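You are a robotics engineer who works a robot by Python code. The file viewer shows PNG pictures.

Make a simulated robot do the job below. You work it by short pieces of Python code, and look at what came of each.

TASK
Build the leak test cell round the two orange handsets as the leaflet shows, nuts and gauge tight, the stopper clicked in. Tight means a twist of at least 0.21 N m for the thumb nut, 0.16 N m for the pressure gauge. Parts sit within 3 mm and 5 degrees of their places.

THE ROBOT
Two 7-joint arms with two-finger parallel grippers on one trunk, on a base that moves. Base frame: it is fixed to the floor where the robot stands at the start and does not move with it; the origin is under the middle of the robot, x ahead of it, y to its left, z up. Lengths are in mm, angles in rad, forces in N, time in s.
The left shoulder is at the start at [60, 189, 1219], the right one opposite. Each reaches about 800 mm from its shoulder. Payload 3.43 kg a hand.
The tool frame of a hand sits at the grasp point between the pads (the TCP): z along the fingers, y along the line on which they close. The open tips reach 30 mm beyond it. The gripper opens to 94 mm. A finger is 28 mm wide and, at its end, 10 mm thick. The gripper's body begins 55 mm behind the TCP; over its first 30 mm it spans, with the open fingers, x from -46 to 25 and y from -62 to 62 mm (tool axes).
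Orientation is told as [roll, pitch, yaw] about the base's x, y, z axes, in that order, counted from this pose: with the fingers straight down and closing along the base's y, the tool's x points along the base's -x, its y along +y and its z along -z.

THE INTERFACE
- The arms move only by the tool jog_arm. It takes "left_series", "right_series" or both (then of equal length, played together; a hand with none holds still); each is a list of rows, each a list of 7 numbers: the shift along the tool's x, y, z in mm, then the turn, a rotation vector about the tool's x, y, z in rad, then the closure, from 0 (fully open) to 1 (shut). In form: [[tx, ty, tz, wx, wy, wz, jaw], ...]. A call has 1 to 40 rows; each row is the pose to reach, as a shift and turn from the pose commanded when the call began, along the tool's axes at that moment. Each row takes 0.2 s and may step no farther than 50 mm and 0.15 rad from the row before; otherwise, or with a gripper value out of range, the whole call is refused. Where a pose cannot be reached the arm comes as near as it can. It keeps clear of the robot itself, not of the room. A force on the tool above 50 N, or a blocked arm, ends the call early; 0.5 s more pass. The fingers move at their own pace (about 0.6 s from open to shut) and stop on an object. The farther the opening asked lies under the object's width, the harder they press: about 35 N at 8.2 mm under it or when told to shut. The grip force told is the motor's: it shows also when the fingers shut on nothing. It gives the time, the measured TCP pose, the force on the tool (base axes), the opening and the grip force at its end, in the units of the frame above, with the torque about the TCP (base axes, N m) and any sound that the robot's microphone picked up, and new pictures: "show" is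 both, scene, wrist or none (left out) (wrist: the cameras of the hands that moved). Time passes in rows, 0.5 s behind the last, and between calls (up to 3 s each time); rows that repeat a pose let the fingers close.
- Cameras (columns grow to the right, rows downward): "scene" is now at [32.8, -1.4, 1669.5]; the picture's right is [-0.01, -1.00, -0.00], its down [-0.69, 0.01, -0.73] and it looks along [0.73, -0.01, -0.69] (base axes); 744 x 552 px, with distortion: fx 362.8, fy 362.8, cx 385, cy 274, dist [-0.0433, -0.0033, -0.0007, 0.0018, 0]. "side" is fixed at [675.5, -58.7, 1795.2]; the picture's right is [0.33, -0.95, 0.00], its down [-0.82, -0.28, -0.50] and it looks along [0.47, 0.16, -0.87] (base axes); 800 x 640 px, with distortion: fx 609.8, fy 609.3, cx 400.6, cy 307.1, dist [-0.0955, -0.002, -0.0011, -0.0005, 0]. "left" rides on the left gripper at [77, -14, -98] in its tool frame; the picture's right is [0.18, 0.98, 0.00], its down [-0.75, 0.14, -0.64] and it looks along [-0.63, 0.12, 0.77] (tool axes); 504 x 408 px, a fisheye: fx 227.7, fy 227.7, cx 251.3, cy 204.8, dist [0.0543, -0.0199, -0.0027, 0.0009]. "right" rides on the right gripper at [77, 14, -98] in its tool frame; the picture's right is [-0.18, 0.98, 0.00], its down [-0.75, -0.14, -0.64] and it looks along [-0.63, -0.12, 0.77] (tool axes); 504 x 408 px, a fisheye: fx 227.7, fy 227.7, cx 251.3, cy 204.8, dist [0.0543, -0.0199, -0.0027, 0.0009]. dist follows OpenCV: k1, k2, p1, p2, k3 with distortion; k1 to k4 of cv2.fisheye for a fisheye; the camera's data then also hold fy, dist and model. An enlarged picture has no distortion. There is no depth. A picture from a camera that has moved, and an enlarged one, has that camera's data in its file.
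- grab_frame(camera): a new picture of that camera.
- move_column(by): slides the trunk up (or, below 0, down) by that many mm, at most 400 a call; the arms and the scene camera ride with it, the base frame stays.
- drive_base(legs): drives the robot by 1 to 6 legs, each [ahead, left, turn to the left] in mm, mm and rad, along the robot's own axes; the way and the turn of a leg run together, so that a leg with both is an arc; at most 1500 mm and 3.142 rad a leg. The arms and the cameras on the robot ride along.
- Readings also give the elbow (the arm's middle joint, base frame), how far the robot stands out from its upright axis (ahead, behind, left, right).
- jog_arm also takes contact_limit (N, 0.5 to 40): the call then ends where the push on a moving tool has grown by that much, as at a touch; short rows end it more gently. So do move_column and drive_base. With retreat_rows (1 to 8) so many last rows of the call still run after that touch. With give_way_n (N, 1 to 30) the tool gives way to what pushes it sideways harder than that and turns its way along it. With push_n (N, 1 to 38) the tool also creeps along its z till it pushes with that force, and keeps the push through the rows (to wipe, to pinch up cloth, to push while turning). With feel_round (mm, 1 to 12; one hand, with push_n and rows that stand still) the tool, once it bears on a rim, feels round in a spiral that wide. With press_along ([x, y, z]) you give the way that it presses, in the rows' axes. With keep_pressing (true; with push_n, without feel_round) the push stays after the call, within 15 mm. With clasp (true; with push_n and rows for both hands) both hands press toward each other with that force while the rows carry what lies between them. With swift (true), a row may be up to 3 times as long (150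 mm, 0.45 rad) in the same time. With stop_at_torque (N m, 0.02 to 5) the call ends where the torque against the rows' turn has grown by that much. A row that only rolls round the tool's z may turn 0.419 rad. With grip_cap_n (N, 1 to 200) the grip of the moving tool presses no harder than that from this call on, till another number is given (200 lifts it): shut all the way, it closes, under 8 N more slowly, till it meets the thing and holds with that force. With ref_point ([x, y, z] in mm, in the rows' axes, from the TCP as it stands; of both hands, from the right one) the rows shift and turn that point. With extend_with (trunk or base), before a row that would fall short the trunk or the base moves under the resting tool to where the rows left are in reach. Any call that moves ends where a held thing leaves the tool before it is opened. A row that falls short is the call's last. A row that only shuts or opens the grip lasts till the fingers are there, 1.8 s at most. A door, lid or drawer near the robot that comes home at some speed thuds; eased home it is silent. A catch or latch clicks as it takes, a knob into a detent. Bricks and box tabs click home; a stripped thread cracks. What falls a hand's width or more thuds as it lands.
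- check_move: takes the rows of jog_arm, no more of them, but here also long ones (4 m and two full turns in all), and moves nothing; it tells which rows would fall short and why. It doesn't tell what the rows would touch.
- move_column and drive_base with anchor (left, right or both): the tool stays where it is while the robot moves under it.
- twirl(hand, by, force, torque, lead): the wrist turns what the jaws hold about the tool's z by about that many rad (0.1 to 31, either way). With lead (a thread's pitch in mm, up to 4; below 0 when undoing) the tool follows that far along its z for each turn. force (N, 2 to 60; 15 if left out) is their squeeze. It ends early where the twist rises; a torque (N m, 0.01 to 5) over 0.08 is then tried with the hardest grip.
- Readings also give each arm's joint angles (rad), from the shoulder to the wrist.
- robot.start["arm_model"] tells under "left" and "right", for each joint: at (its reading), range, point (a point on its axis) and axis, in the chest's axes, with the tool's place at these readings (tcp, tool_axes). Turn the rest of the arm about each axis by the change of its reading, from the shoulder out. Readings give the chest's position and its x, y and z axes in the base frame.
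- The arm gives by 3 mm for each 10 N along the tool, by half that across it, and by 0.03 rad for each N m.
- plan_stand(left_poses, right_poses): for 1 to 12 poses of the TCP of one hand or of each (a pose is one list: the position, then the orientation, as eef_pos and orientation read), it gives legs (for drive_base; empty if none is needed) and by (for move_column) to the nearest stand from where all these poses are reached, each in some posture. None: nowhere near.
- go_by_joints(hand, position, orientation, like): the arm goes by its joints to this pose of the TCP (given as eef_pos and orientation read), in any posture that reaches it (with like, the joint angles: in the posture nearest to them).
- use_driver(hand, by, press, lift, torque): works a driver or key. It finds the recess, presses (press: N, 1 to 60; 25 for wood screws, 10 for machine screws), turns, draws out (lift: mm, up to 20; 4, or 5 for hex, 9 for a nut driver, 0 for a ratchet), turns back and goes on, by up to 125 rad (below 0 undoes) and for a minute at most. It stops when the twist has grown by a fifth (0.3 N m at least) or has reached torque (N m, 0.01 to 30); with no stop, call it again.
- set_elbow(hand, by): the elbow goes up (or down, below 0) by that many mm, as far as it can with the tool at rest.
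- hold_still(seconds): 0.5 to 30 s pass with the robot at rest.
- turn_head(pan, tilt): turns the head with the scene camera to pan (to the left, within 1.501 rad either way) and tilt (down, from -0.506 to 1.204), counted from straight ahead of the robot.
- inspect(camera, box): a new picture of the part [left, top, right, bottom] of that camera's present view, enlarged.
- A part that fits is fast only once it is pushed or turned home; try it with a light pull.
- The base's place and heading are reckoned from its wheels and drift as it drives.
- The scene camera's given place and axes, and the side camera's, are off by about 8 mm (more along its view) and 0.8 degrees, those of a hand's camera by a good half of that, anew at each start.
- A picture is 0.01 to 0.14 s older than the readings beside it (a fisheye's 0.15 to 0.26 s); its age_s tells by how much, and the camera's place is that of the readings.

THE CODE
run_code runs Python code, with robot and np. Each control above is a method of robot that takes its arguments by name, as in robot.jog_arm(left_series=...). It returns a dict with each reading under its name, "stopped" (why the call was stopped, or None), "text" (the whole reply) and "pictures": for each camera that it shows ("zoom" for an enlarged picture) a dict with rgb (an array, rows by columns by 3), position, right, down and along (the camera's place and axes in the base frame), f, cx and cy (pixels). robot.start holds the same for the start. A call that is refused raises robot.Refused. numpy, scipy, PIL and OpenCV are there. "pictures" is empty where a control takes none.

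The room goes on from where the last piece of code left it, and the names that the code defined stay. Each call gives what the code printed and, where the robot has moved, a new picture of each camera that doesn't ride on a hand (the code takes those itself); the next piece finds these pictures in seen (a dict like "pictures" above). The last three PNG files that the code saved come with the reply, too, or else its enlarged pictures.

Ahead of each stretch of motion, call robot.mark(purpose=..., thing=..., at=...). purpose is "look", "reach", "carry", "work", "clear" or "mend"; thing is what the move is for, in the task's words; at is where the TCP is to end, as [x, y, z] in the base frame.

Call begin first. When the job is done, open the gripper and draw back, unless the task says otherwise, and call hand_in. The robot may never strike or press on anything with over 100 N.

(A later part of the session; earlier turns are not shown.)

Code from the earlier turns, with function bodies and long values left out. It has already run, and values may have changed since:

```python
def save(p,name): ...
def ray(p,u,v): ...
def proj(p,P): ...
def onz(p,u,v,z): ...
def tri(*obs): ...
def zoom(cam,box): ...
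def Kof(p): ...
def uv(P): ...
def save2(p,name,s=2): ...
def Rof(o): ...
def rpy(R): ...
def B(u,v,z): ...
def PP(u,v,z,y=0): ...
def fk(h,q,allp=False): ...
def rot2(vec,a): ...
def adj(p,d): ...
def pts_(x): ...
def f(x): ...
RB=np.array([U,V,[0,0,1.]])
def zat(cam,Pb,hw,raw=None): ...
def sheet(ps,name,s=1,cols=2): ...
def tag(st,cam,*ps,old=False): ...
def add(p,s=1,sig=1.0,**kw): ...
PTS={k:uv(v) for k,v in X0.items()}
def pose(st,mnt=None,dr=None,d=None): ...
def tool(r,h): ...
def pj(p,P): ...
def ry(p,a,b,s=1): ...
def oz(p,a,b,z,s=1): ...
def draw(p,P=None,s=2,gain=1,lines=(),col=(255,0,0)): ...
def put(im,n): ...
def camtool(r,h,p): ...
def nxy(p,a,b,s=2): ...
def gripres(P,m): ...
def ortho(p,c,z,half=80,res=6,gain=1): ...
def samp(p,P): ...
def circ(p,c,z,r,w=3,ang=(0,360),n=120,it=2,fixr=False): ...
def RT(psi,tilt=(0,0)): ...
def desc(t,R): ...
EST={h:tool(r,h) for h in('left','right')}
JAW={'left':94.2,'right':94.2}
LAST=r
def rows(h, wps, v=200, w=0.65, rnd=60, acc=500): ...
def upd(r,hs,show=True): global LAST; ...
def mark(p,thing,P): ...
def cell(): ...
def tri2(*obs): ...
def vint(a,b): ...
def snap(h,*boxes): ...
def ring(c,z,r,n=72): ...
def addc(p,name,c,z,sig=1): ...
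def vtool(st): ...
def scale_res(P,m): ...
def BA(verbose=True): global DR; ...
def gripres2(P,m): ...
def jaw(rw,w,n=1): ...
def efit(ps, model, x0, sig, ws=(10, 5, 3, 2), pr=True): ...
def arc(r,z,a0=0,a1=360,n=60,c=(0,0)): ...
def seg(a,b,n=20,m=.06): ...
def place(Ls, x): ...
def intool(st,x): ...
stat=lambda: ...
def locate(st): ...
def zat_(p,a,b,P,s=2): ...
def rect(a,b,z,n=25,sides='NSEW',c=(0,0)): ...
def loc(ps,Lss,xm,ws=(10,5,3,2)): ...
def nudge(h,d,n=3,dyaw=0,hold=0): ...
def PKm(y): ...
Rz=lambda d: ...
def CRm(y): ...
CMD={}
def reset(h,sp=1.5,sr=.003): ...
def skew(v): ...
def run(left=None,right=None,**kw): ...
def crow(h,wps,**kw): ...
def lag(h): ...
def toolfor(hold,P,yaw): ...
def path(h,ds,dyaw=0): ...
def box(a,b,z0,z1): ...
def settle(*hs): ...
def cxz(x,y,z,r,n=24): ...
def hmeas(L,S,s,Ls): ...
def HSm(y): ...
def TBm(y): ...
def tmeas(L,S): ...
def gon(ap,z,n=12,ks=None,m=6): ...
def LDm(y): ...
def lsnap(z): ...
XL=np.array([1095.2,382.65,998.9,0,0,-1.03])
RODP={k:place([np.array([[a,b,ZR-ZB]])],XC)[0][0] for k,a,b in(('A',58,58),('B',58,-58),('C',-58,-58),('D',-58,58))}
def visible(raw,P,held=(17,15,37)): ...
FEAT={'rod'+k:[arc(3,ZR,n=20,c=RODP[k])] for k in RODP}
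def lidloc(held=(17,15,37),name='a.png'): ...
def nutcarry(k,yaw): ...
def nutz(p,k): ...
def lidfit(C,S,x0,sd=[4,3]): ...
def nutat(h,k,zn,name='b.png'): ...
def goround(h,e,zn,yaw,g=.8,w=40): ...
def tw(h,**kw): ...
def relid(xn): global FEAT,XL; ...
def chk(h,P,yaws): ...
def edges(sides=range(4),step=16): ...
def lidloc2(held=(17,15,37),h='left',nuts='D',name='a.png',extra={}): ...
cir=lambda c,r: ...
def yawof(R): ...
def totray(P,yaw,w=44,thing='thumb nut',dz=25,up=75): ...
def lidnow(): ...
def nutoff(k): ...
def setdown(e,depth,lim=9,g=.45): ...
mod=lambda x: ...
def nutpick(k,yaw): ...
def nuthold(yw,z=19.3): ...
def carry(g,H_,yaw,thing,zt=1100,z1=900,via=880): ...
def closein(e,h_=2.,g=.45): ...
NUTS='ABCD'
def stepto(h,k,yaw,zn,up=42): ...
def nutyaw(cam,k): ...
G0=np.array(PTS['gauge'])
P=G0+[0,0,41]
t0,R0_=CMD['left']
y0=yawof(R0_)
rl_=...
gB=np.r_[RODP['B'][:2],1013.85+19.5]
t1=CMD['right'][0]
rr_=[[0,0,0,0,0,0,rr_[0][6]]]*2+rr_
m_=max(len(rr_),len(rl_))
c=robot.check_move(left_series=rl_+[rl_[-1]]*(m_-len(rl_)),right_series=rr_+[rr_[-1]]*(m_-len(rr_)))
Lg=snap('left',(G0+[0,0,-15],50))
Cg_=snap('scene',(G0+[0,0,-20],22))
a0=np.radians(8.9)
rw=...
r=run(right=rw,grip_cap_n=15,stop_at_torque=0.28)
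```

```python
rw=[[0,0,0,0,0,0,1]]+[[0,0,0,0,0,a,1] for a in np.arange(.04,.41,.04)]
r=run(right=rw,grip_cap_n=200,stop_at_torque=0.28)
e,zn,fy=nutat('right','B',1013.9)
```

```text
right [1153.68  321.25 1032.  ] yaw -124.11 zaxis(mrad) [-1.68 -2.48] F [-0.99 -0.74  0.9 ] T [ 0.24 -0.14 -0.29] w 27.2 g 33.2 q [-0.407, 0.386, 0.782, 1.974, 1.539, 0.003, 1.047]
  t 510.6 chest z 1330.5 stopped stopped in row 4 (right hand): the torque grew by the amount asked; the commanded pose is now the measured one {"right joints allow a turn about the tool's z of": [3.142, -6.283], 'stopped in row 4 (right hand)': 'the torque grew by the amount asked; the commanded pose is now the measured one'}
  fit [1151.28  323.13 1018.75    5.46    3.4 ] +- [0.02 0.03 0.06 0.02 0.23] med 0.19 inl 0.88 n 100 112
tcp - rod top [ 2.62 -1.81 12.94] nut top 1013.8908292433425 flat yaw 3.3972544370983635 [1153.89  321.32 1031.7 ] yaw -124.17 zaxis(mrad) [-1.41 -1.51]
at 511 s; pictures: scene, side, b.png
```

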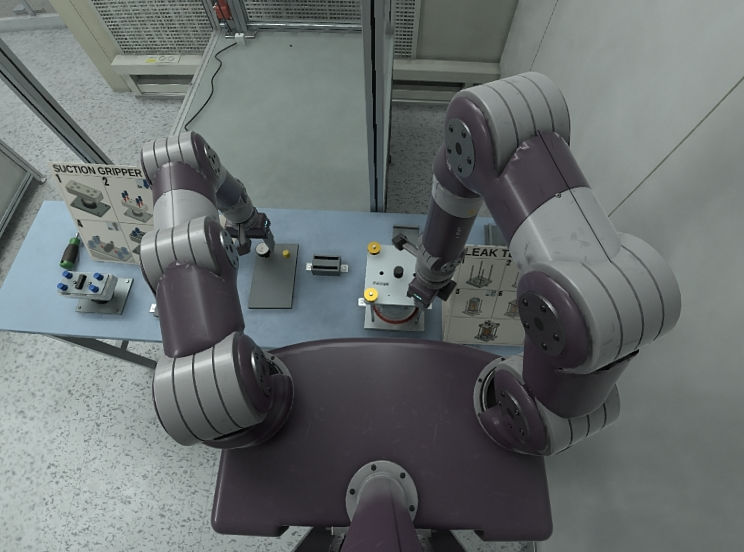

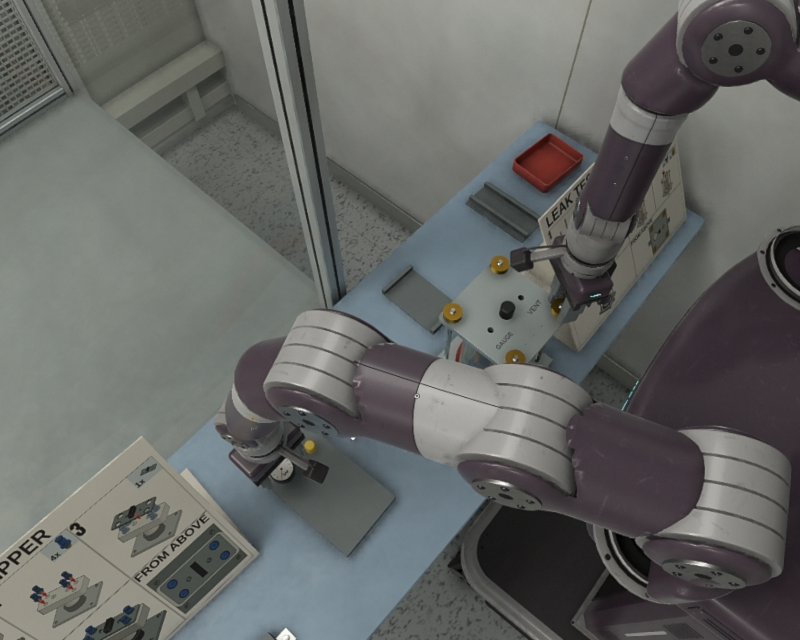

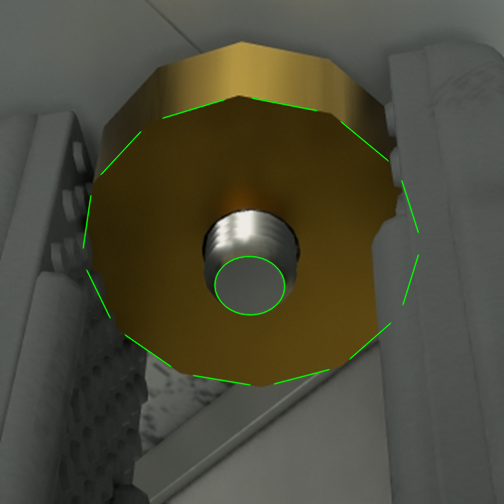

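```python
r=run(right=[[0,0,0,0,0,.015,1],[0,0,0,0,0,.03,1]])
e,zn,fy=nutat('right','B',1013.9)
p=snap('left',(G0+[0,0,-8],40))[1]
xg=efit([p],lambda x:[[cir(x[:3],x[3])]],[*G0,17.8],[3,3,.01,2],ws=(14,8,4,2))
t,R=vtool(p['st']);ac=np.degrees(np.arctan2(*(pose(p['st'])[0]-xg[:3])[1::-1]))
arc_=lambda c,r,a0,a1,n=30:np.array(c)+np.stack([r*np.cos(np.radians(np.linspace(a0,a1,n))),r*np.sin(np.radians(np.linspace(a0,a1,n))),np.zeros(n)],1)
x2=efit([p],lambda x:[[arc_(xg[:3],x[0],ac+95,ac+265),arc_(xg[:3]-[0,0,x[1]],x[0],ac-65,ac+65)]],[20,16],[1,4],ws=(6,4,3,2))
Cg_=snap('scene',(G0+[0,0,-20],22))
put(draw(p,lines=[cir(xg[:3],xg[3]),cir(xg[:3],x2[0]),cir(xg[:3]-[0,0,x2[1]],x2[0])]),'a.png');print(xg[:3]-t)
put(draw(Cg_[1],s=1,lines=[cir(G0,xg[3]),cir(G0-[0,0,x2[1]],x2[0]),cir([*G0[:2],812],8)]),'c.png')
```

```text
right [1153.68  321.25 1031.9 ] yaw -124.34 zaxis(mrad) [-1.95 -1.09] F [ 0.26 -1.41  1.3 ] T [-0.02  0.08  0.42] w 27.2 g 33.5 q [-0.408, 0.389, 0.777, 1.976, 1.541, 0.002, 1.049]
  t 511.2 chest z 1330.5 stopped None {"right joints allow a turn about the tool's z of": [3.142, -6.283]}
  cmd right [1153.68  321.25 1031.93] yaw -125.08 zaxis(mrad) [-1.81 -1.78] innov [ 0.    0.   -0.1   1.44  0.32 26.  ]
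  fit [1151.2   323.15 1018.8     5.45    3.  ] +- [0.02 0.03 0.06 0.03 0.22] med 0.16 inl 0.9 n 98 112
tcp - rod top [ 2.59 -1.83 12.89] nut top 1013.8972346385995 flat yaw 3.0029534837797853 [1153.79  321.31 1031.69] yaw -124.32 zaxis(mrad) [-0.21 -1.98]
  fit [717.04 512.27 856.94  17.88] +- [0.01 0.02 0.01 0.01] med 0.1 inl 1.0 n 40 40
  fit [19.74 16.38] +- [0.01 0.06] med 0.2 inl 0.98 n 60 60
[ -0.44   0.3  -41.34]
at 511 s; pictures: scene, side, b.png, a.png, c.png
```

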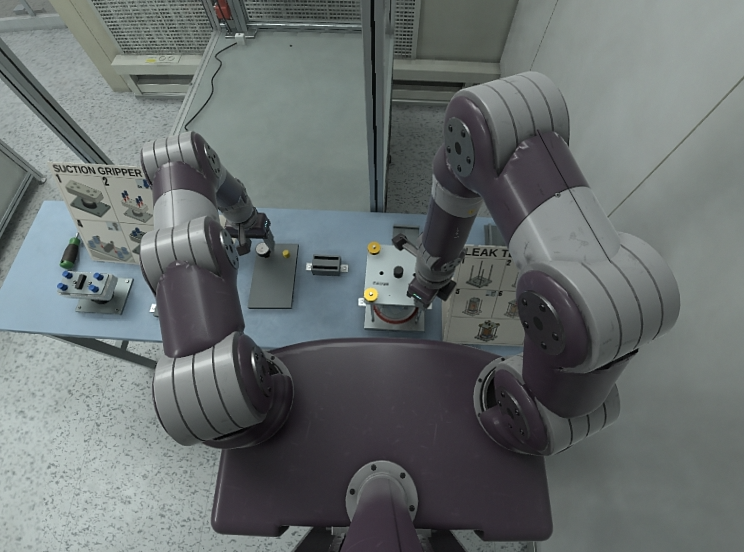

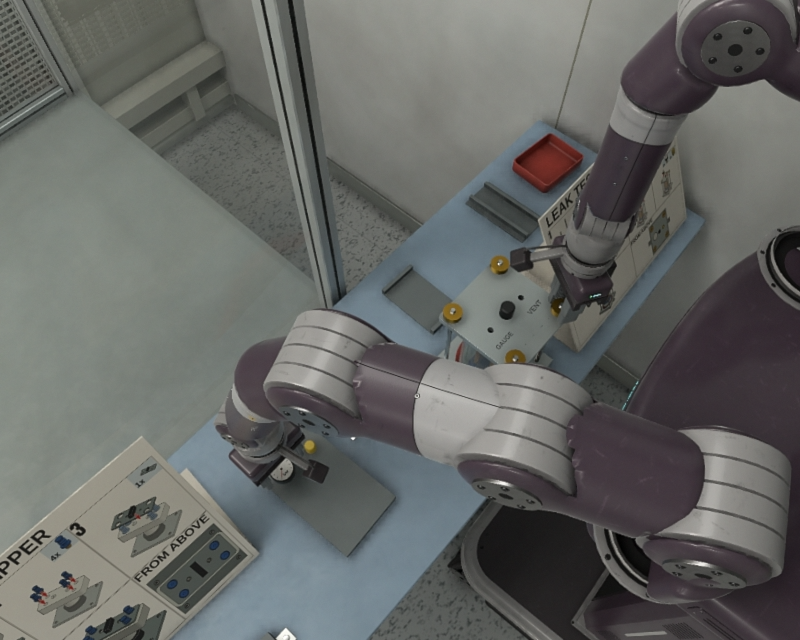

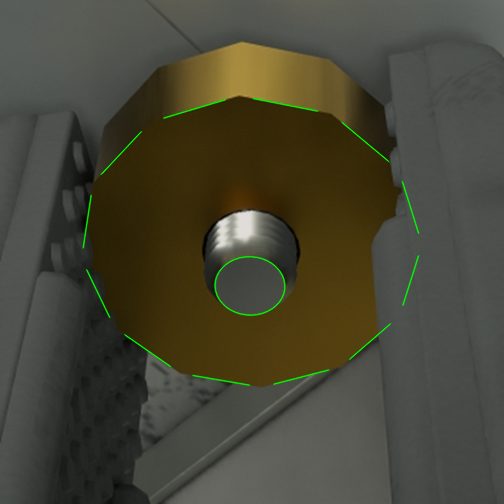

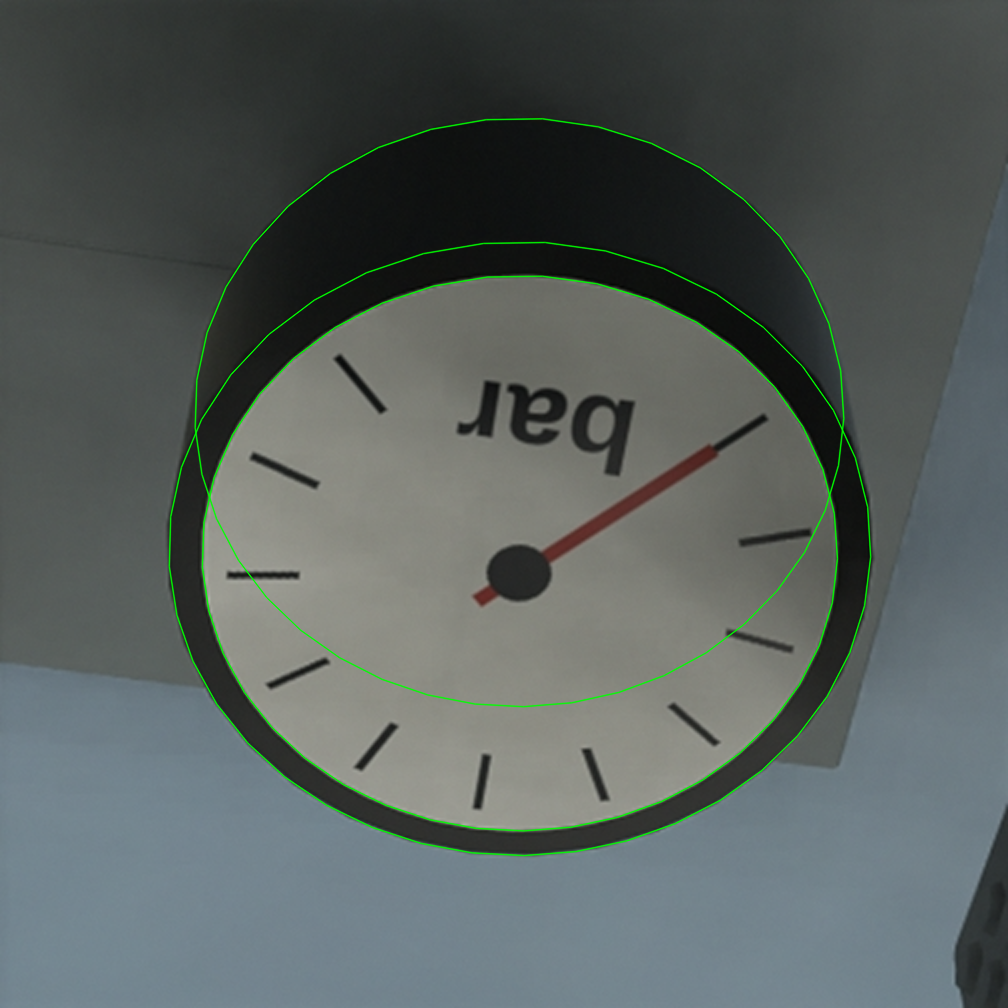

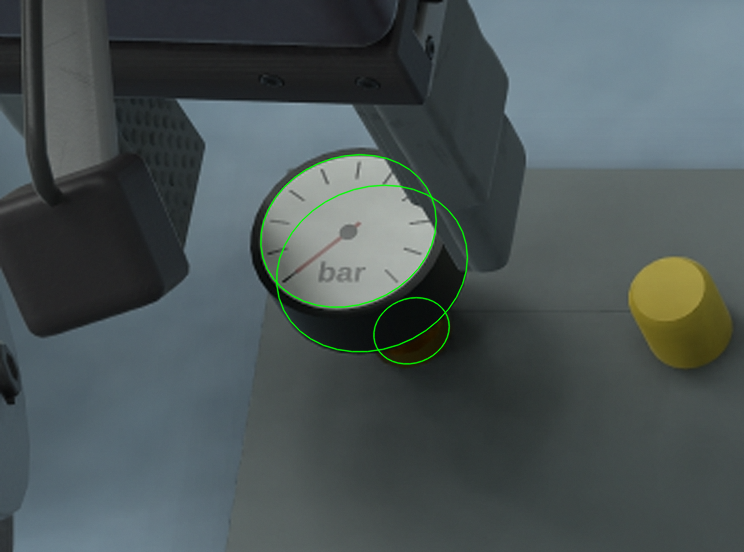

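```python
t1=CMD['right'][0];JAW['right']=46
rr_=crow('right',[(t1+[0,0,100],None,46),((1311,519,1140),RT(-100),None)],v=170,rnd=30);rr_=[[0,0,0,0,0,0,rr_[0][6]]]*2+rr_
t0=CMD['left'][0];d=np.array([-.3,.5,-27])
rl_=crow('left',[(t0+d*[1,1,.4],RT(0),None),(t0+d,None,50)],v=40,rnd=5);rl_=jaw(jaw(rl_,44),25,2)
m_=max(len(rr_),len(rl_));rl_=[[0,0,0,0,0,0,rl_[0][6]]]*(m_-len(rl_))+rl_
c=robot.check_move(left_series=rl_,right_series=rr_+[rr_[-1]]*(m_-len(rr_)));print(len(rr_),len(rl_),c['text']);assert 'every row' in c['text']
mark('reach','pressure gauge',G0+[0,0,15])
run(left=rl_,right=rr_)
def ghold(z=15):
    t,R=EST['left'];p=snap('left',(t+R@[0,0,z+6],40))[1];t,R=vtool(p['st']);c=t+R@[0,0,z];y=yawof(R)-90
    M_=[arc_((0,0,0),17.95,y-75,y+45),arc_((0,0,0),17.95,y+135,y+255),arc_((0,0,-16.4),19.82,y-55,y+40)]
    x=efit([p],lambda x:[place(M_,[*x,0])],[*c,0,0],[2,2,2,8,8],ws=(20,10,5,3,2));H_=intool(p['st'],[*x,0]);print('gauge in tool',H_[0],H_[1][:,2]*1000)
    put(draw(p,lines=place(M_,[*x,0])),'b.png');return H_
HG=ghold()
```

```text
14 14 every row is in reach
left [716.02 513.17 870.5 ] yaw 0.22 zaxis(mrad) [ 3.01 -2.99] F [ 0.21 -0.78  0.6 ] T [ 0.04 -0.02  0.01] w 38.5 g 34.5 q [0.354, 1.543, -0.058, 1.251, 0.002, 0.405, -0.367]
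right [1312.12  518.6  1137.9 ] yaw -100.04 zaxis(mrad) [-4.46 -2.26] F [ 0.42  0.28 -0.4 ] T [-0.01 -0.03  0.  ] w 45.7 g 0.0 q [0.14, 0.867, -0.244, 1.878, 0.009, 0.639, 1.614]
  t 516.3 chest z 1329.7 stopped None {"left joints allow a turn about the tool's z of": [2.618, -3.316], "right joints allow a turn about the tool's z of": [1.396, -4.538]}
  cmd left [716.85 513.39 870.51] yaw 0.07 zaxis(mrad) [ 0.81 -0.96] innov [-1.21 -0.61 -0.11 -2.99 -3.01  3.91]
  cmd right [1311.58  518.91 1138.8 ] yaw -100.03 zaxis(mrad) [-2.   -1.25] innov [ 1.12 -0.4  -2.1  -2.26  4.46 -0.76]
  fit [718.07 510.18 858.76  18.16  -1.49] +- [0.03 0.04 0.07 1.03 2.19] med 0.48 inl 0.67 n 82 90
gauge in tool [ 1.82 -0.63 11.35] [  21.64   -0.25 -999.77]
at 516 s; pictures: scene, side, b.png
```

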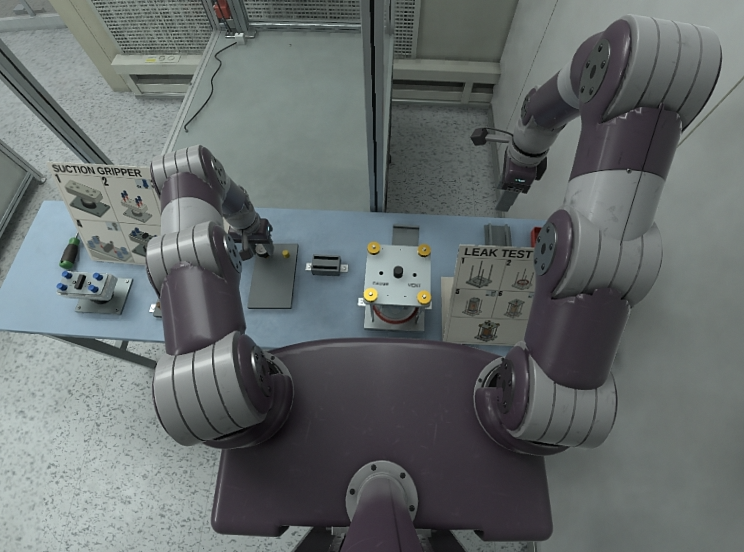

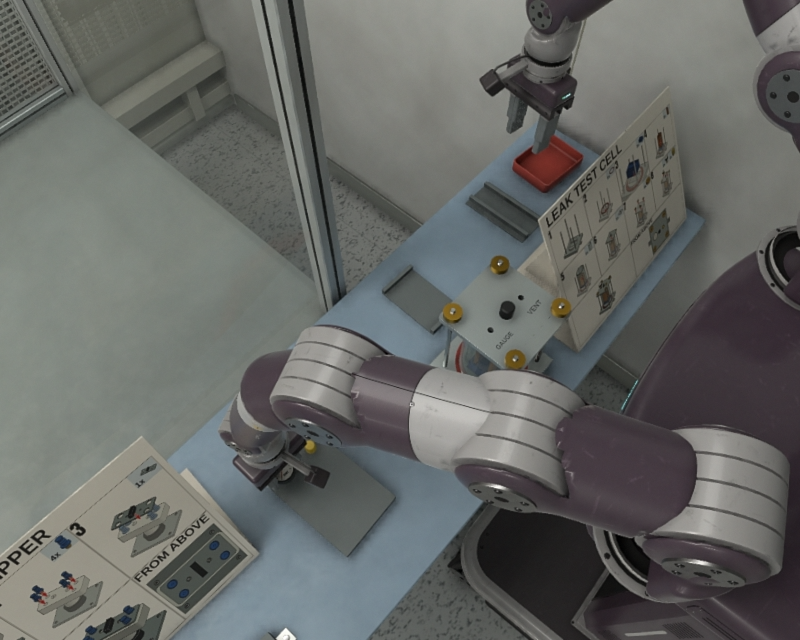

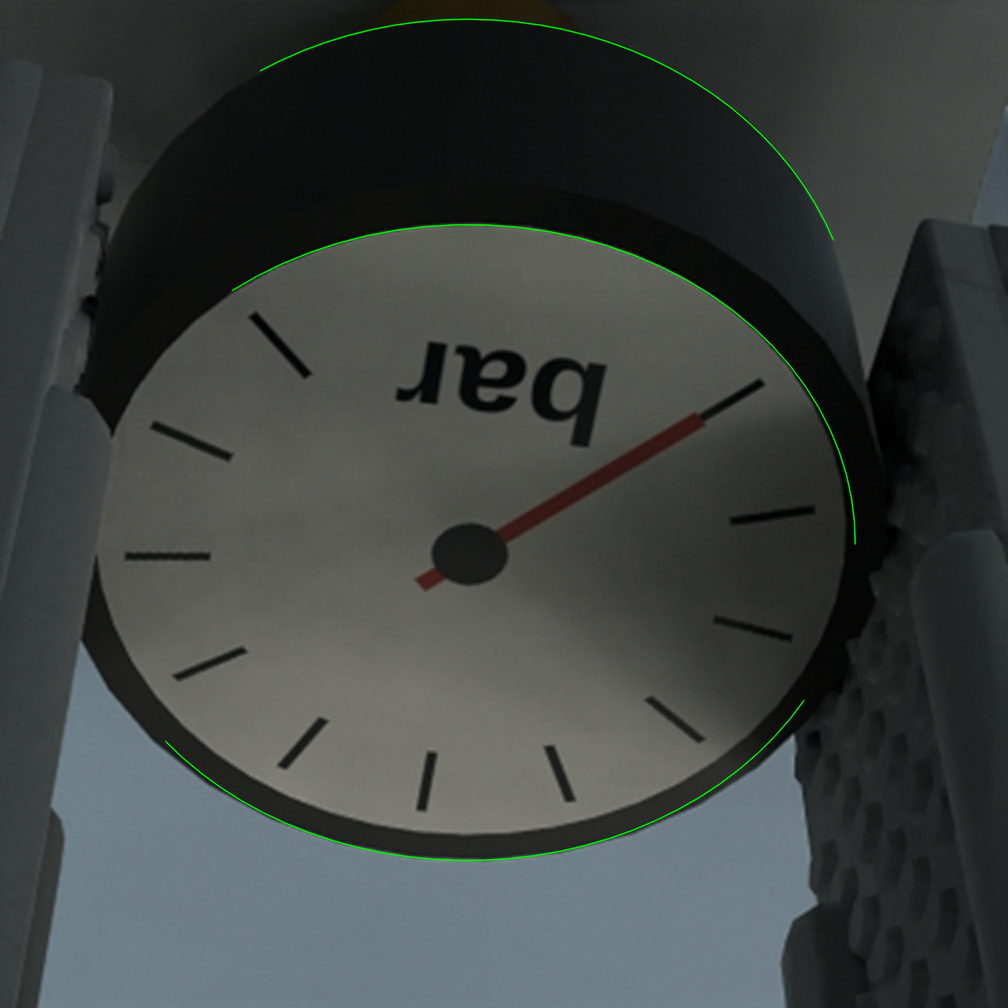

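```python
def ghold(z=14):
    t,R=EST['left'];p=snap('left',(t+R@[0,0,z+8],44))[1];t,R=vtool(p['st']);c=t+R@[0,0,z];y=yawof(R)-90
    M_=[arc_((0,0,0),17.95,y-75,y+45),arc_((0,0,0),19.82,y+135,y+215),cir((0,0,.3),1.8)]
    x=efit([p],lambda x:[place(M_,[*x,0])],[*c,0,0],[2,2,2,3,3],ws=(9,6,3,2),pr=False)
    M_=[arc_((0,0,0),17.95,y-250,y+45,70),arc_((0,0,0),19.82,y+135,y+215),arc_((0,0,-16.4),19.82,y-55,y+40)]
    x=efit([p],lambda x:[place(M_,[*x,0])],[*x[:3],0,0],[2,2,2,8,8],ws=(4,3,2));H_=intool(p['st'],[*x,0]);print('gauge in tool',H_[0],H_[1][:,2]*1000)
    put(draw(p,lines=place(M_,[*x,0])),'b.png');return H_
HG=ghold()
```

```text
fit [717.61 512.05 854.92  -2.15  -1.34] +- [0.01 0.03 0.04 0.9  1.39] med 0.19 inl 0.99 n 130 130
gauge in tool [-0.06 -0.18 15.17] [    1.33    -0.48 -1000.  ]
at 516 s; pictures: b.png
```

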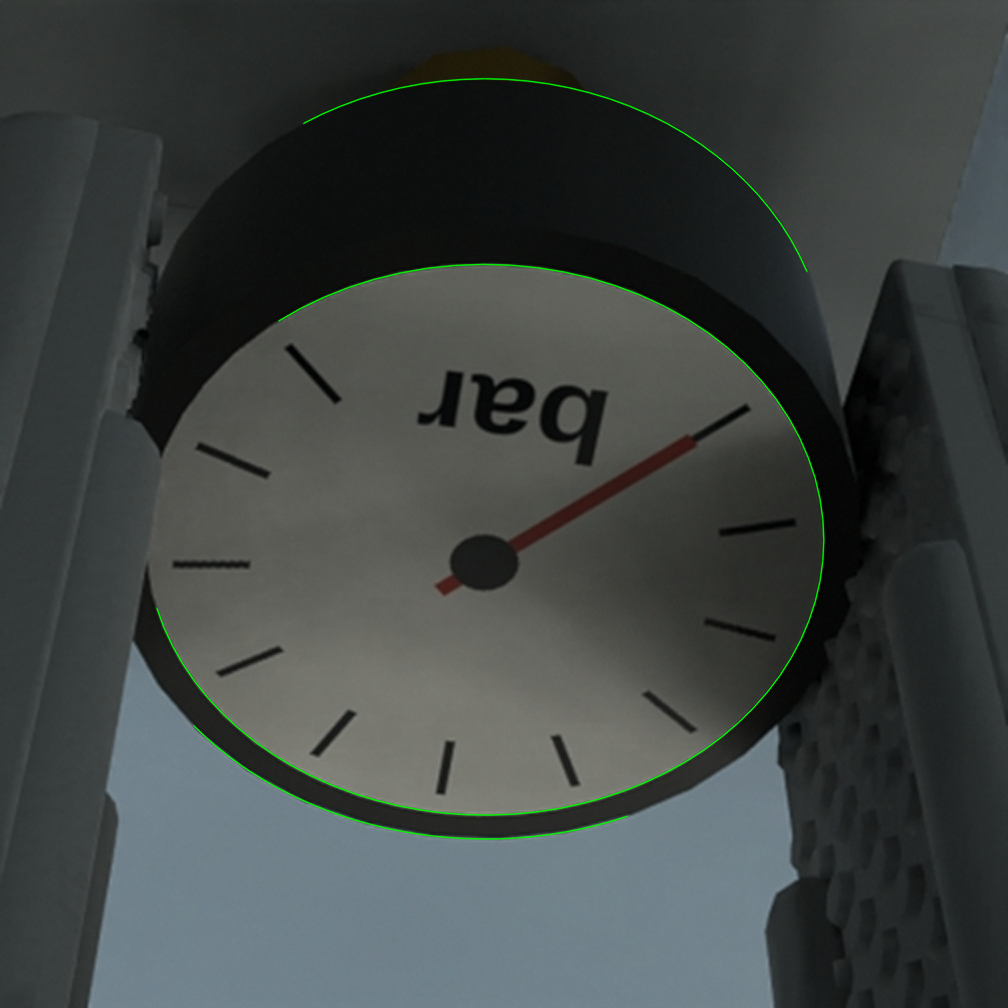

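```python
xl=lidnow()
GH,VH=place([np.array([[-38,0,0],[38,0,0.]])],XL)[0];print(GH,VH)
carry(GH+[0,0,14+57.3],HG[0],60,'pressure gauge',zt=1130,z1=935)
HG=ghold(15.2)
st=lidloc2(held=(22,13,34),nuts=NUTS);t,R=EST['left'];top=t+R@HG[0];ax=R@HG[1][:,2];print('axis',ax*1000,'top-hole',top-GH)
ls=[cir(top,17.95),cir(top-ax*45,8),cir(top-ax*55,4),cir(GH,4.5)]
S=snap('side',(GH+[0,0,25],28));C=snap('scene',(GH+[0,0,25],28))
put(np.hstack([draw(S[1],s=1,lines=ls)[:552],draw(C[1],s=1,lines=ls)]),'c.png')
p=snap('left',(top-ax*55,36))[1];p['st']=st;put(draw(p,lines=ls),'b.png')
```

```text
fit [1094.48  381.89  832.41    1.92    0.02   -0.96] +- [0.24 0.34 0.33 1.25 1.28 0.03] med 0.1 inl 1.0 n 80 80
  fit [1094.84  382.27  998.54   -2.07   -8.26   -1.49] +- [0.03 0.06 0.13 1.67 2.4  0.06] med 0.3 inl 0.76 n 197 197
  fit [1094.9   382.07  998.93   -0.01   -0.01   -1.3 ] +- [0.03 0.03 0.06 0.1  0.1  0.05] med 0.37 inl 0.83 n 197 197
[1057.01  382.93  998.9 ] [1132.99  381.13  998.9 ]
17 every row is in reach
left [1055.74  383.94 1083.8 ] yaw 59.98 zaxis(mrad) [-1.96  4.6 ] F [ 0.04 -0.09 -0.7 ] T [-0.01  0.01 -0.02] w 38.5 g 35.0 q [-0.543, 0.675, 0.115, 2.07, -0.009, 0.274, 1.585]
  t 520.7 chest z 1329.6 stopped None {"left joints allow a turn about the tool's z of": [4.538, -1.396]}
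  cmd left [1056.76  382.92 1084.65] yaw 60.00 zaxis(mrad) [-0.79  1.2 ] innov [-1.24  1.2  -1.57  4.6   1.96 -0.3 ]
  fit [1056.11  383.28 1067.71    3.21    0.12] +- [0.03 0.01 0.04 1.28 1.04] med 0.19 inl 0.98 n 130 130
gauge in tool [-0.14 -0.18 15.16] [    1.46    -0.08 -1000.  ]
rodA rodC V e0_-32 e0_-16 e0_0 e0_16 e2_-48 e2_-32 e2_-16 e2_0 e2_16 e2_32 e3_-48 e3_-32   fit [1094.45  381.57  997.47   -2.29   -1.84    0.01] +- [0.02 0.02 0.02 0.66 0.72 0.01] med 0.16 inl 0.79 n 160 160
  L159 [1056.83  383.29 1084.37] yaw 59.98 zaxis(mrad) [-0.66  4.85]
  actual-cmd tang -0.13 rad 0.35 z -0.28
axis [  1.96  -5.51 999.98] top-hole [-0.22  0.66 70.31]
at 521 s; pictures: scene, side, a.png, c.png, b.png
```

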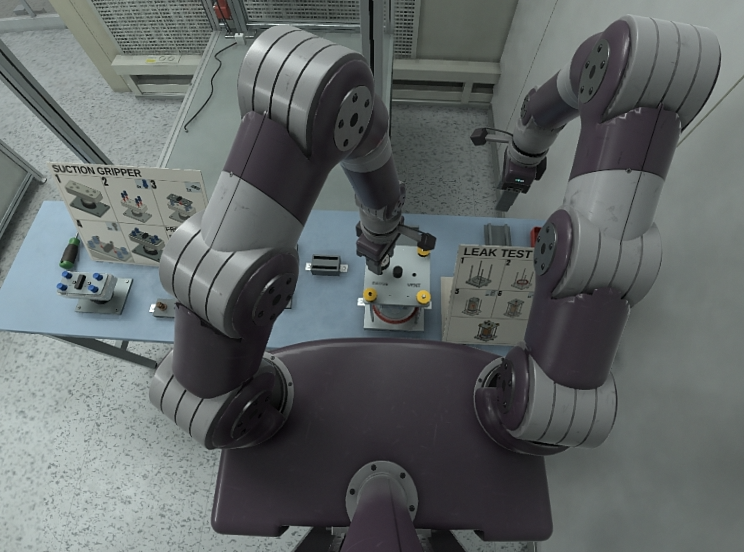

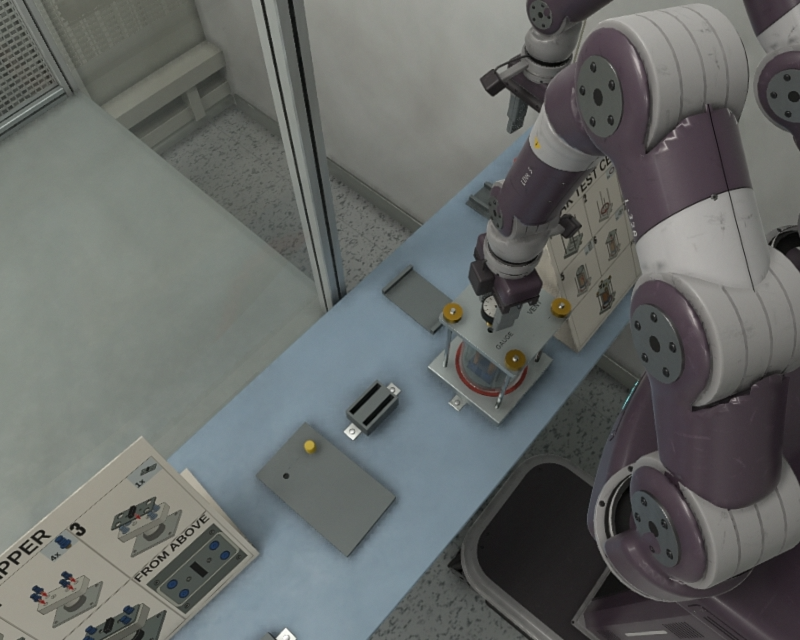

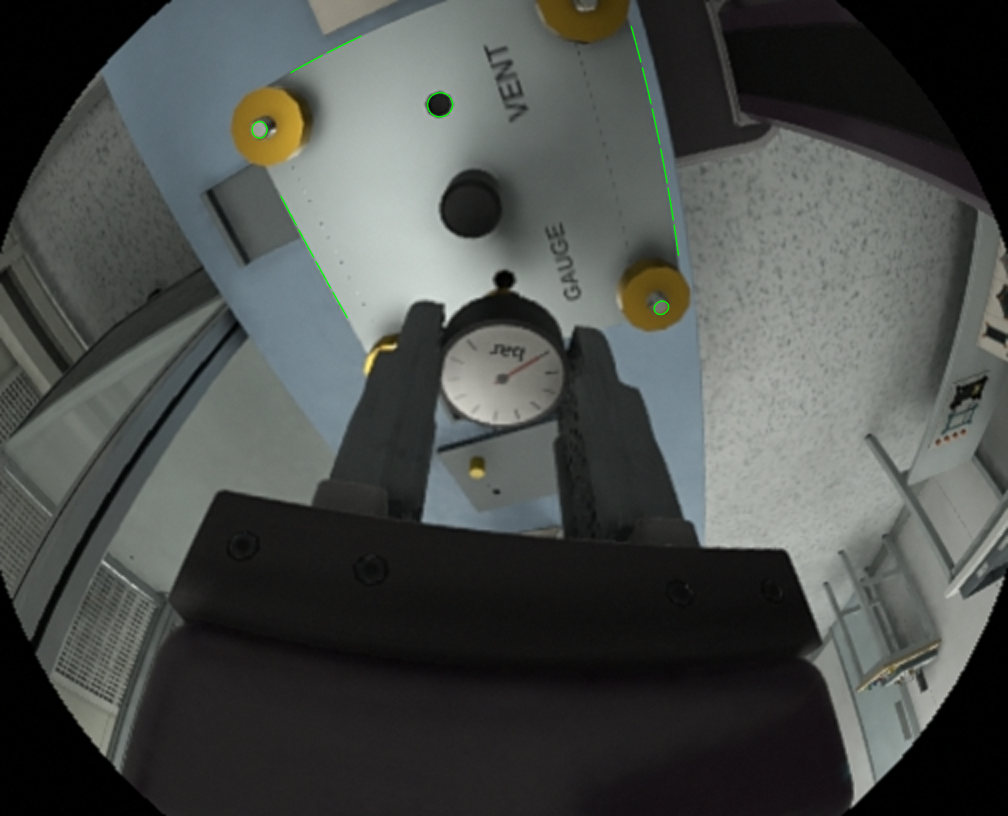

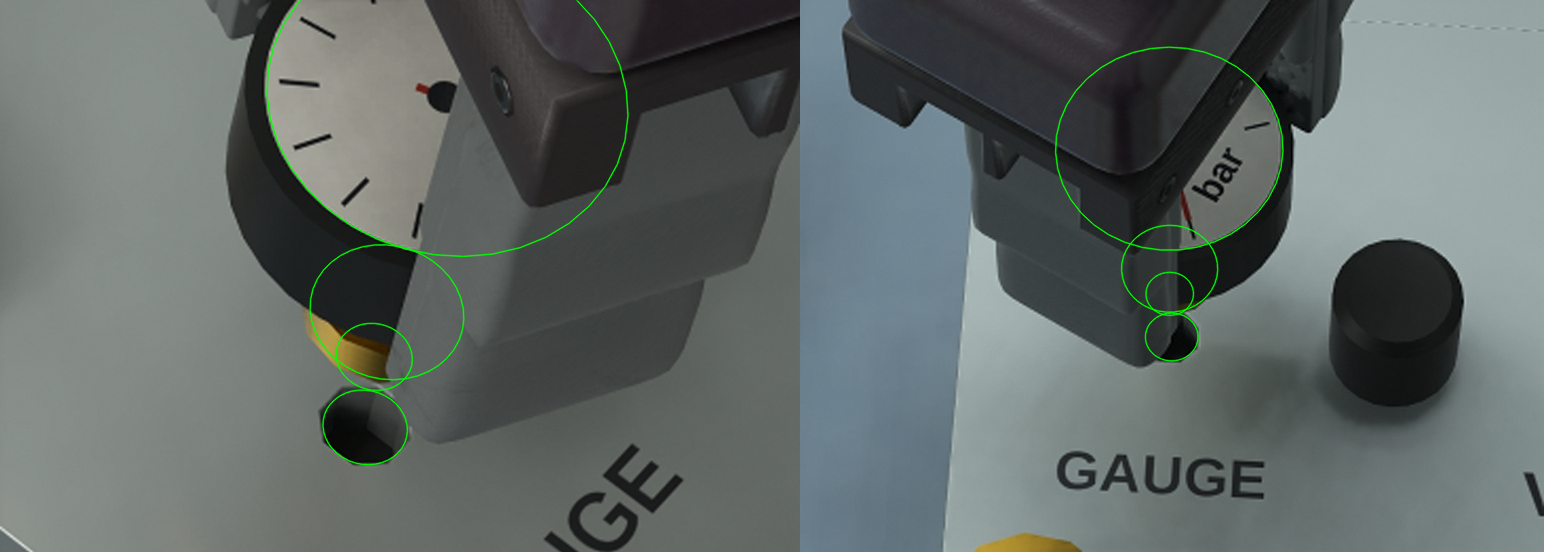

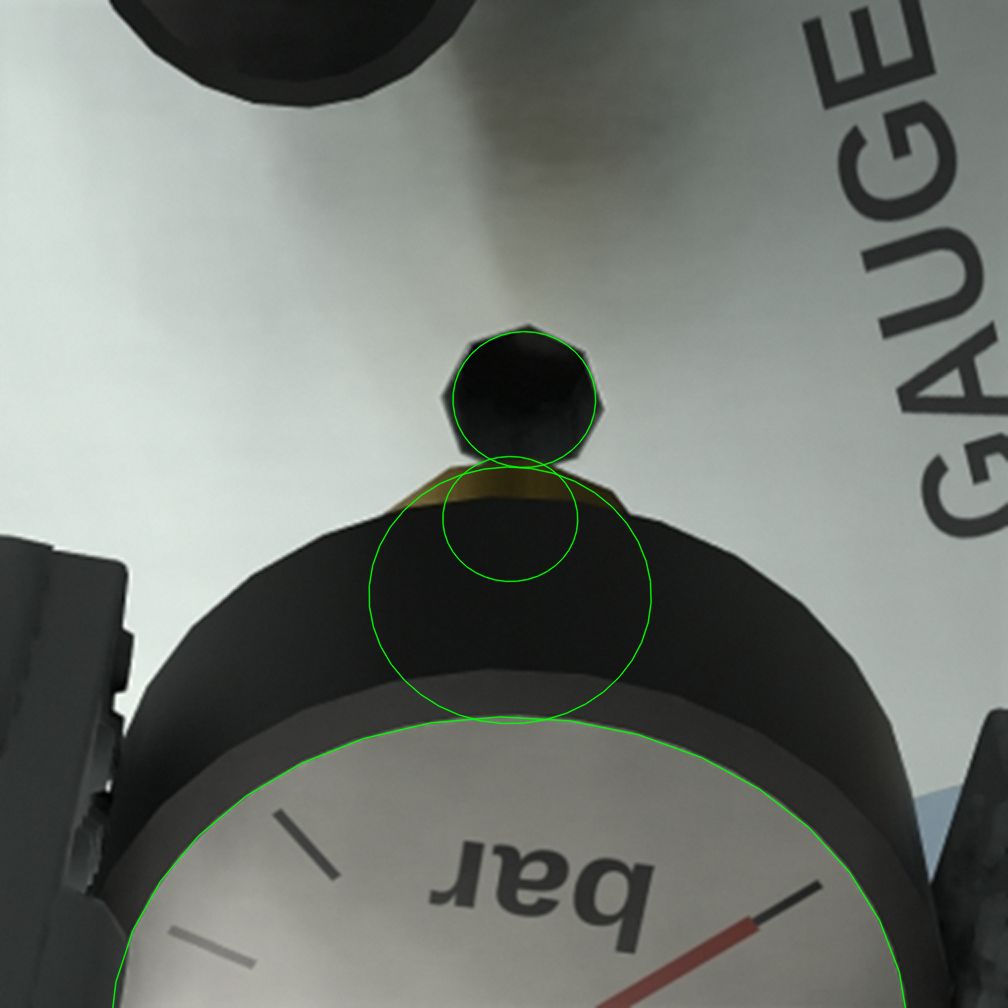

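```python
def goff():
    st=lidloc2(held=(22,13,34),nuts=NUTS);t,R=EST['left'];top=t+R@HG[0];ax=R@HG[1][:,2];e=top-ax*55-GH;print('axis',ax*1000,'tip-hole',e);return e
closein(top-ax*55-GH,2.5);e=goff();assert np.linalg.norm(e[:2])<3 and e[2]>.5
d=-e[:2]*.8;zs=np.arange(.8,e[2]+10.5,.8)
r=run(left=path('left',[(*(d*.6),-.2)]+[(*d,-z) for z in zs]),contact_limit=9);settle('left');print(RB@LAST['left_mean force'])
HG=ghold(15.2);e=goff()
```

```text
left [1058.16  381.48 1071.5 ] yaw 59.98 zaxis(mrad) [-1.96  4.6 ] F [-0.5 -0.1 -0.2] T [ 0.01 -0.03 -0.01] w 38.5 g 34.9 q [-0.55, 0.703, 0.133, 2.061, -0.012, 0.239, 1.595]
  t 522.3 chest z 1329.6 stopped None {"left joints allow a turn about the tool's z of": [4.538, -1.396]}
  cmd left [1057.18  382.21 1071.67] yaw 60.00 zaxis(mrad) [-1.08  1.93] innov [ 1.25 -1.01 -0.34  3.39  1.17 -0.38]
rodA rodC V e0_-32 e0_-16 e0_0 e0_16 e2_-32 e2_-16 e2_0 e2_16 e2_32 e3_-48 e3_-32 e3_-16   fit [1095.45  380.22  998.99   -0.05   -0.2    -0.05] +- [0.02 0.02 0.02 0.55 0.82 0.02] med 0.19 inl 0.79 n 160 160
  L163 [1058.52  381.15 1071.97] yaw 59.98 zaxis(mrad) [-0.22  2.07]
  actual-cmd tang 1.69 rad -0.23 z 0.30
axis [   1.52   -2.73 1000.  ] tip-hole [ 1.39 -1.37  2.91]
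left [1055.5   383.19 1062.  ] yaw 59.98 zaxis(mrad) [-2.83  5.1 ] F [0.98 0.51 0.2 ] T [-0.02  0.   -0.02] w 38.5 g 34.7 q [-0.545, 0.73, 0.143, 2.044, -0.014, 0.222, 1.592]
  t 527.1 chest z 1329.5 stopped stopped in row 17 (left hand): the force on the tool changed by as much as was asked; the commanded pose now lies on the row's line, as far along as the tool got {"left joints allow a turn about the tool's z of": [4.538, -1.396], 'stopped in row 17 (left hand)': "the force on the tool changed by as much as was asked; the commanded pose now lies on the row's line, as far along as the tool got"}
[ 0.4   0.94 -0.86]
  fit [1056.94  383.27 1045.16    0.6    -0.37] +- [0.03 0.01 0.04 1.28 1.04] med 0.11 inl 0.99 n 130 130
gauge in tool [ 0.15 -0.2  15.47] [  -2.45   -3.11 -999.99]
rodA rodC V e0_-32 e0_-16 e0_0 e0_16 e2_-32 e2_-16 e2_0 e2_16 e2_32 e3_-48 e3_-32   fit [1094.85  382.45  997.52   -0.62   -0.8     0.09] +- [0.02 0.02 0.02 0.6  0.69 0.02] med 0.17 inl 0.78 n 152 152
  L165 [1056.91  382.7  1062.04] yaw 59.98 zaxis(mrad) [-0.98  5.14]
  actual-cmd tang 1.46 rad 0.29 z 0.04
axis [   0.42   -1.22 1000.  ] tip-hole [ 0.09  0.02 -7.33]
at 528 s; pictures: scene, side, b.png, a.png
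```

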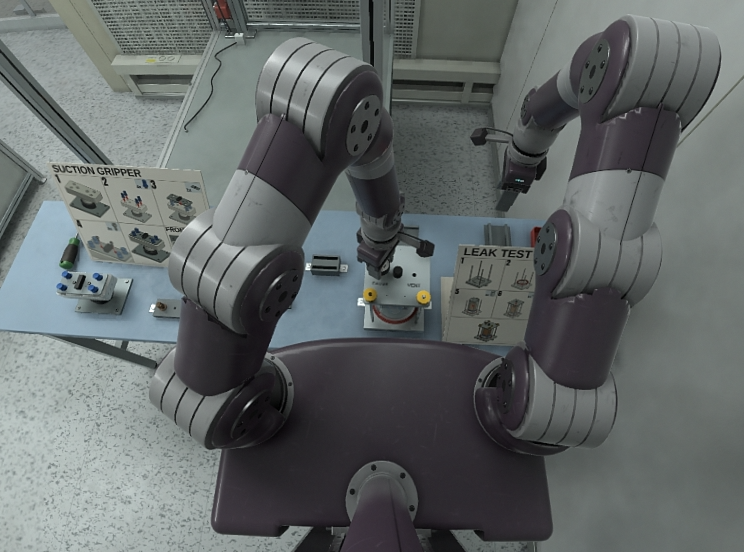

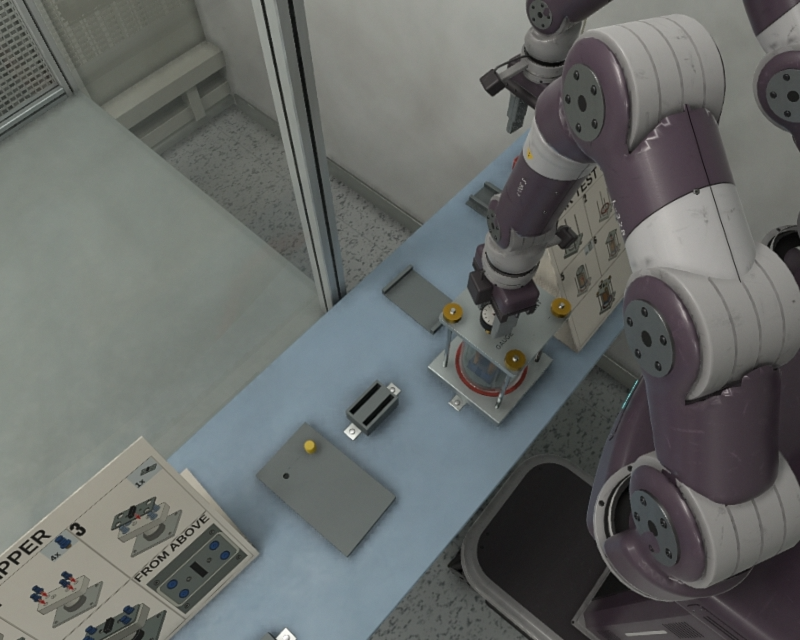

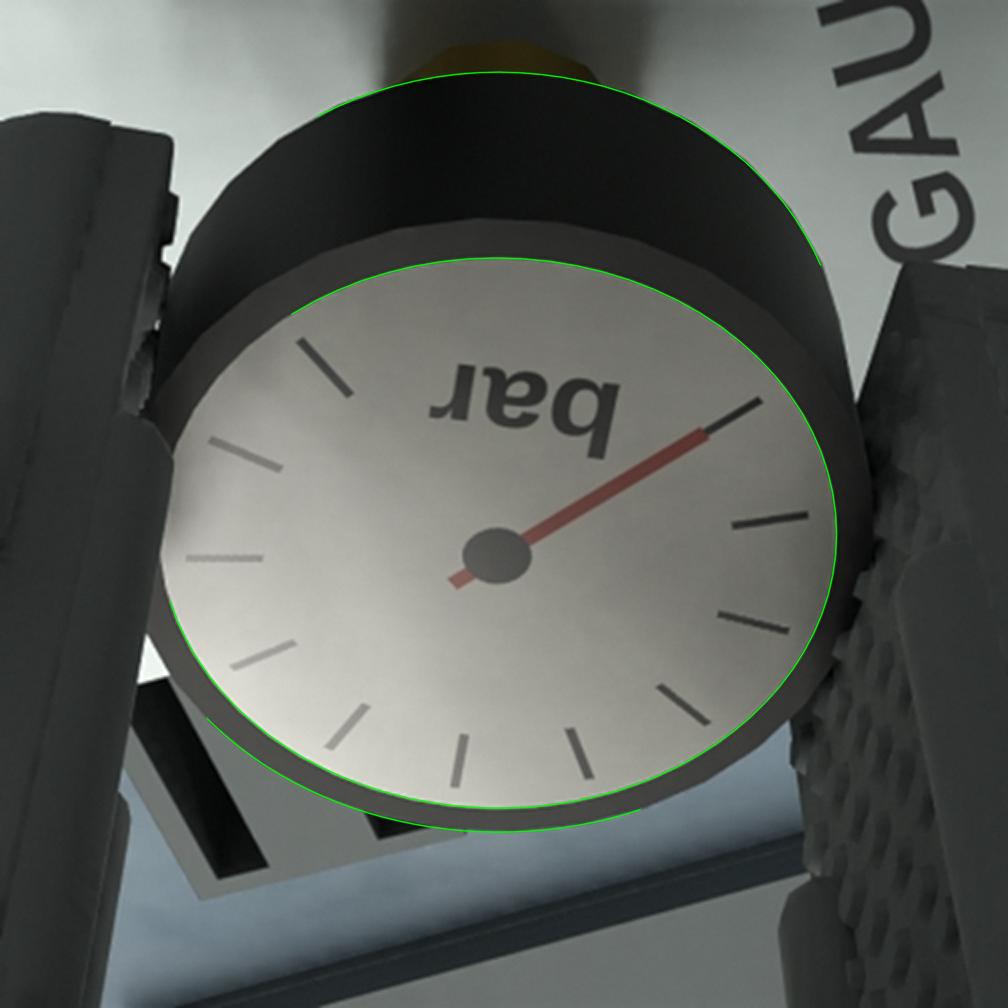

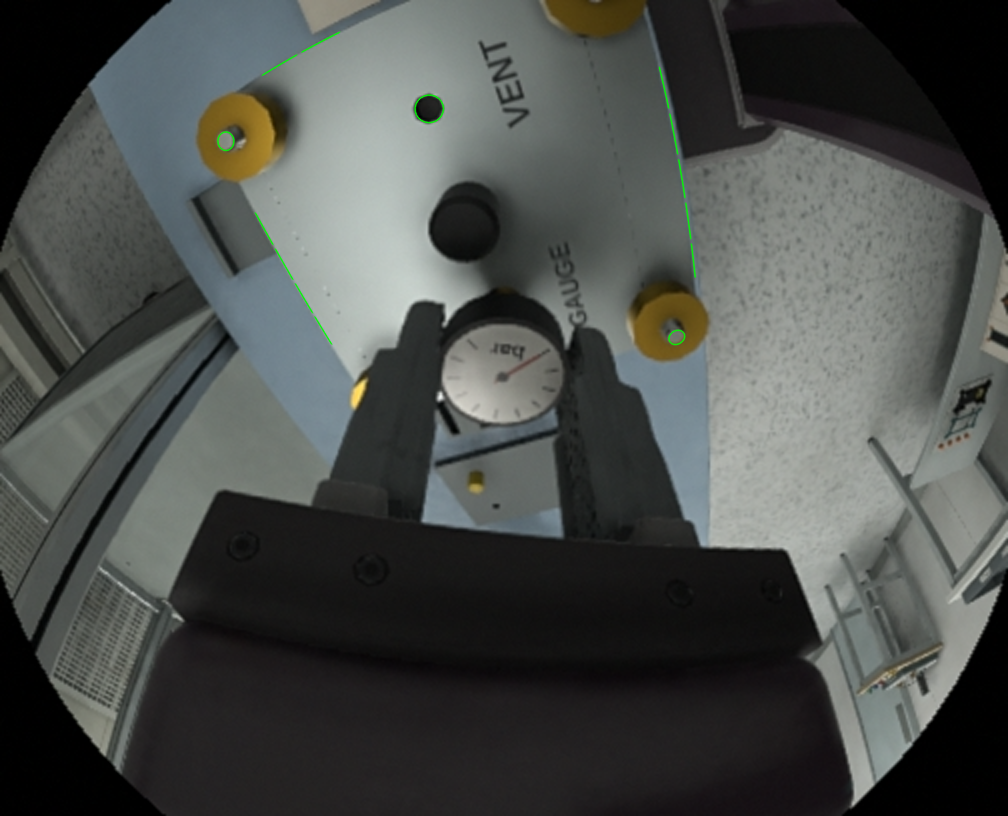

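```python
mark('work','pressure gauge',GH+[0,0,60])
r=tw('left',by=26,force=15,torque=0.24,lead=1.1)
HG=ghold(15.2);e=goff()
S=snap('side',[440,250,580,362]);put(draw(S[1],s=1,lines=[L_ for v in FEAT.values() for L_ in v]),'c.png')
```

```text
left [1055.48  383.51 1061.5 ] yaw -58.79 zaxis(mrad) [-6.58 14.72] F [ 0.34  0.09 -0.02] T [-0.01  0.02  0.  ] w 60.1 g 0.0 q [-0.55, 0.52, 0.527, 1.808, -0.045, 0.276, -0.445]
  t 573.0 chest z 1329.6 stopped the twist at the wrist rose to the torque asked for {'fingers rolled': 18.78, 'strokes': 8}
  fit [1056.39  383.82 1045.36   -6.68    8.32] +- [0.06 0.07 0.12 3.48 2.29] med 0.48 inl 0.55 n 31 130
gauge in tool [ 0.4  -0.32 15.19] [ -13.38   17.4  -999.76]
rodB rodC e0_0 e0_16 e0_32 e1_-48 e1_-32 e1_-16 e1_0 e1_16 e1_32 e2_-48 e2_-32 e2_-16 e2_0 e2_16   fit [1094.41  382.88  997.68    4.05   -6.29    0.18] +- [0.02 0.01 0.04 0.34 0.65 0.01] med 0.2 inl 0.88 n 152 152
  L167 [1057.65  383.59 1062.01] yaw -58.93 zaxis(mrad) [-12.16  11.13]
  actual-cmd tang 1.83 rad 1.17 z 0.51
axis [ 14.64  10.69 999.84] tip-hole [-0.53 -0.23 -7.08]
at 573 s; pictures: scene, side, b.png, a.png, c.png
```

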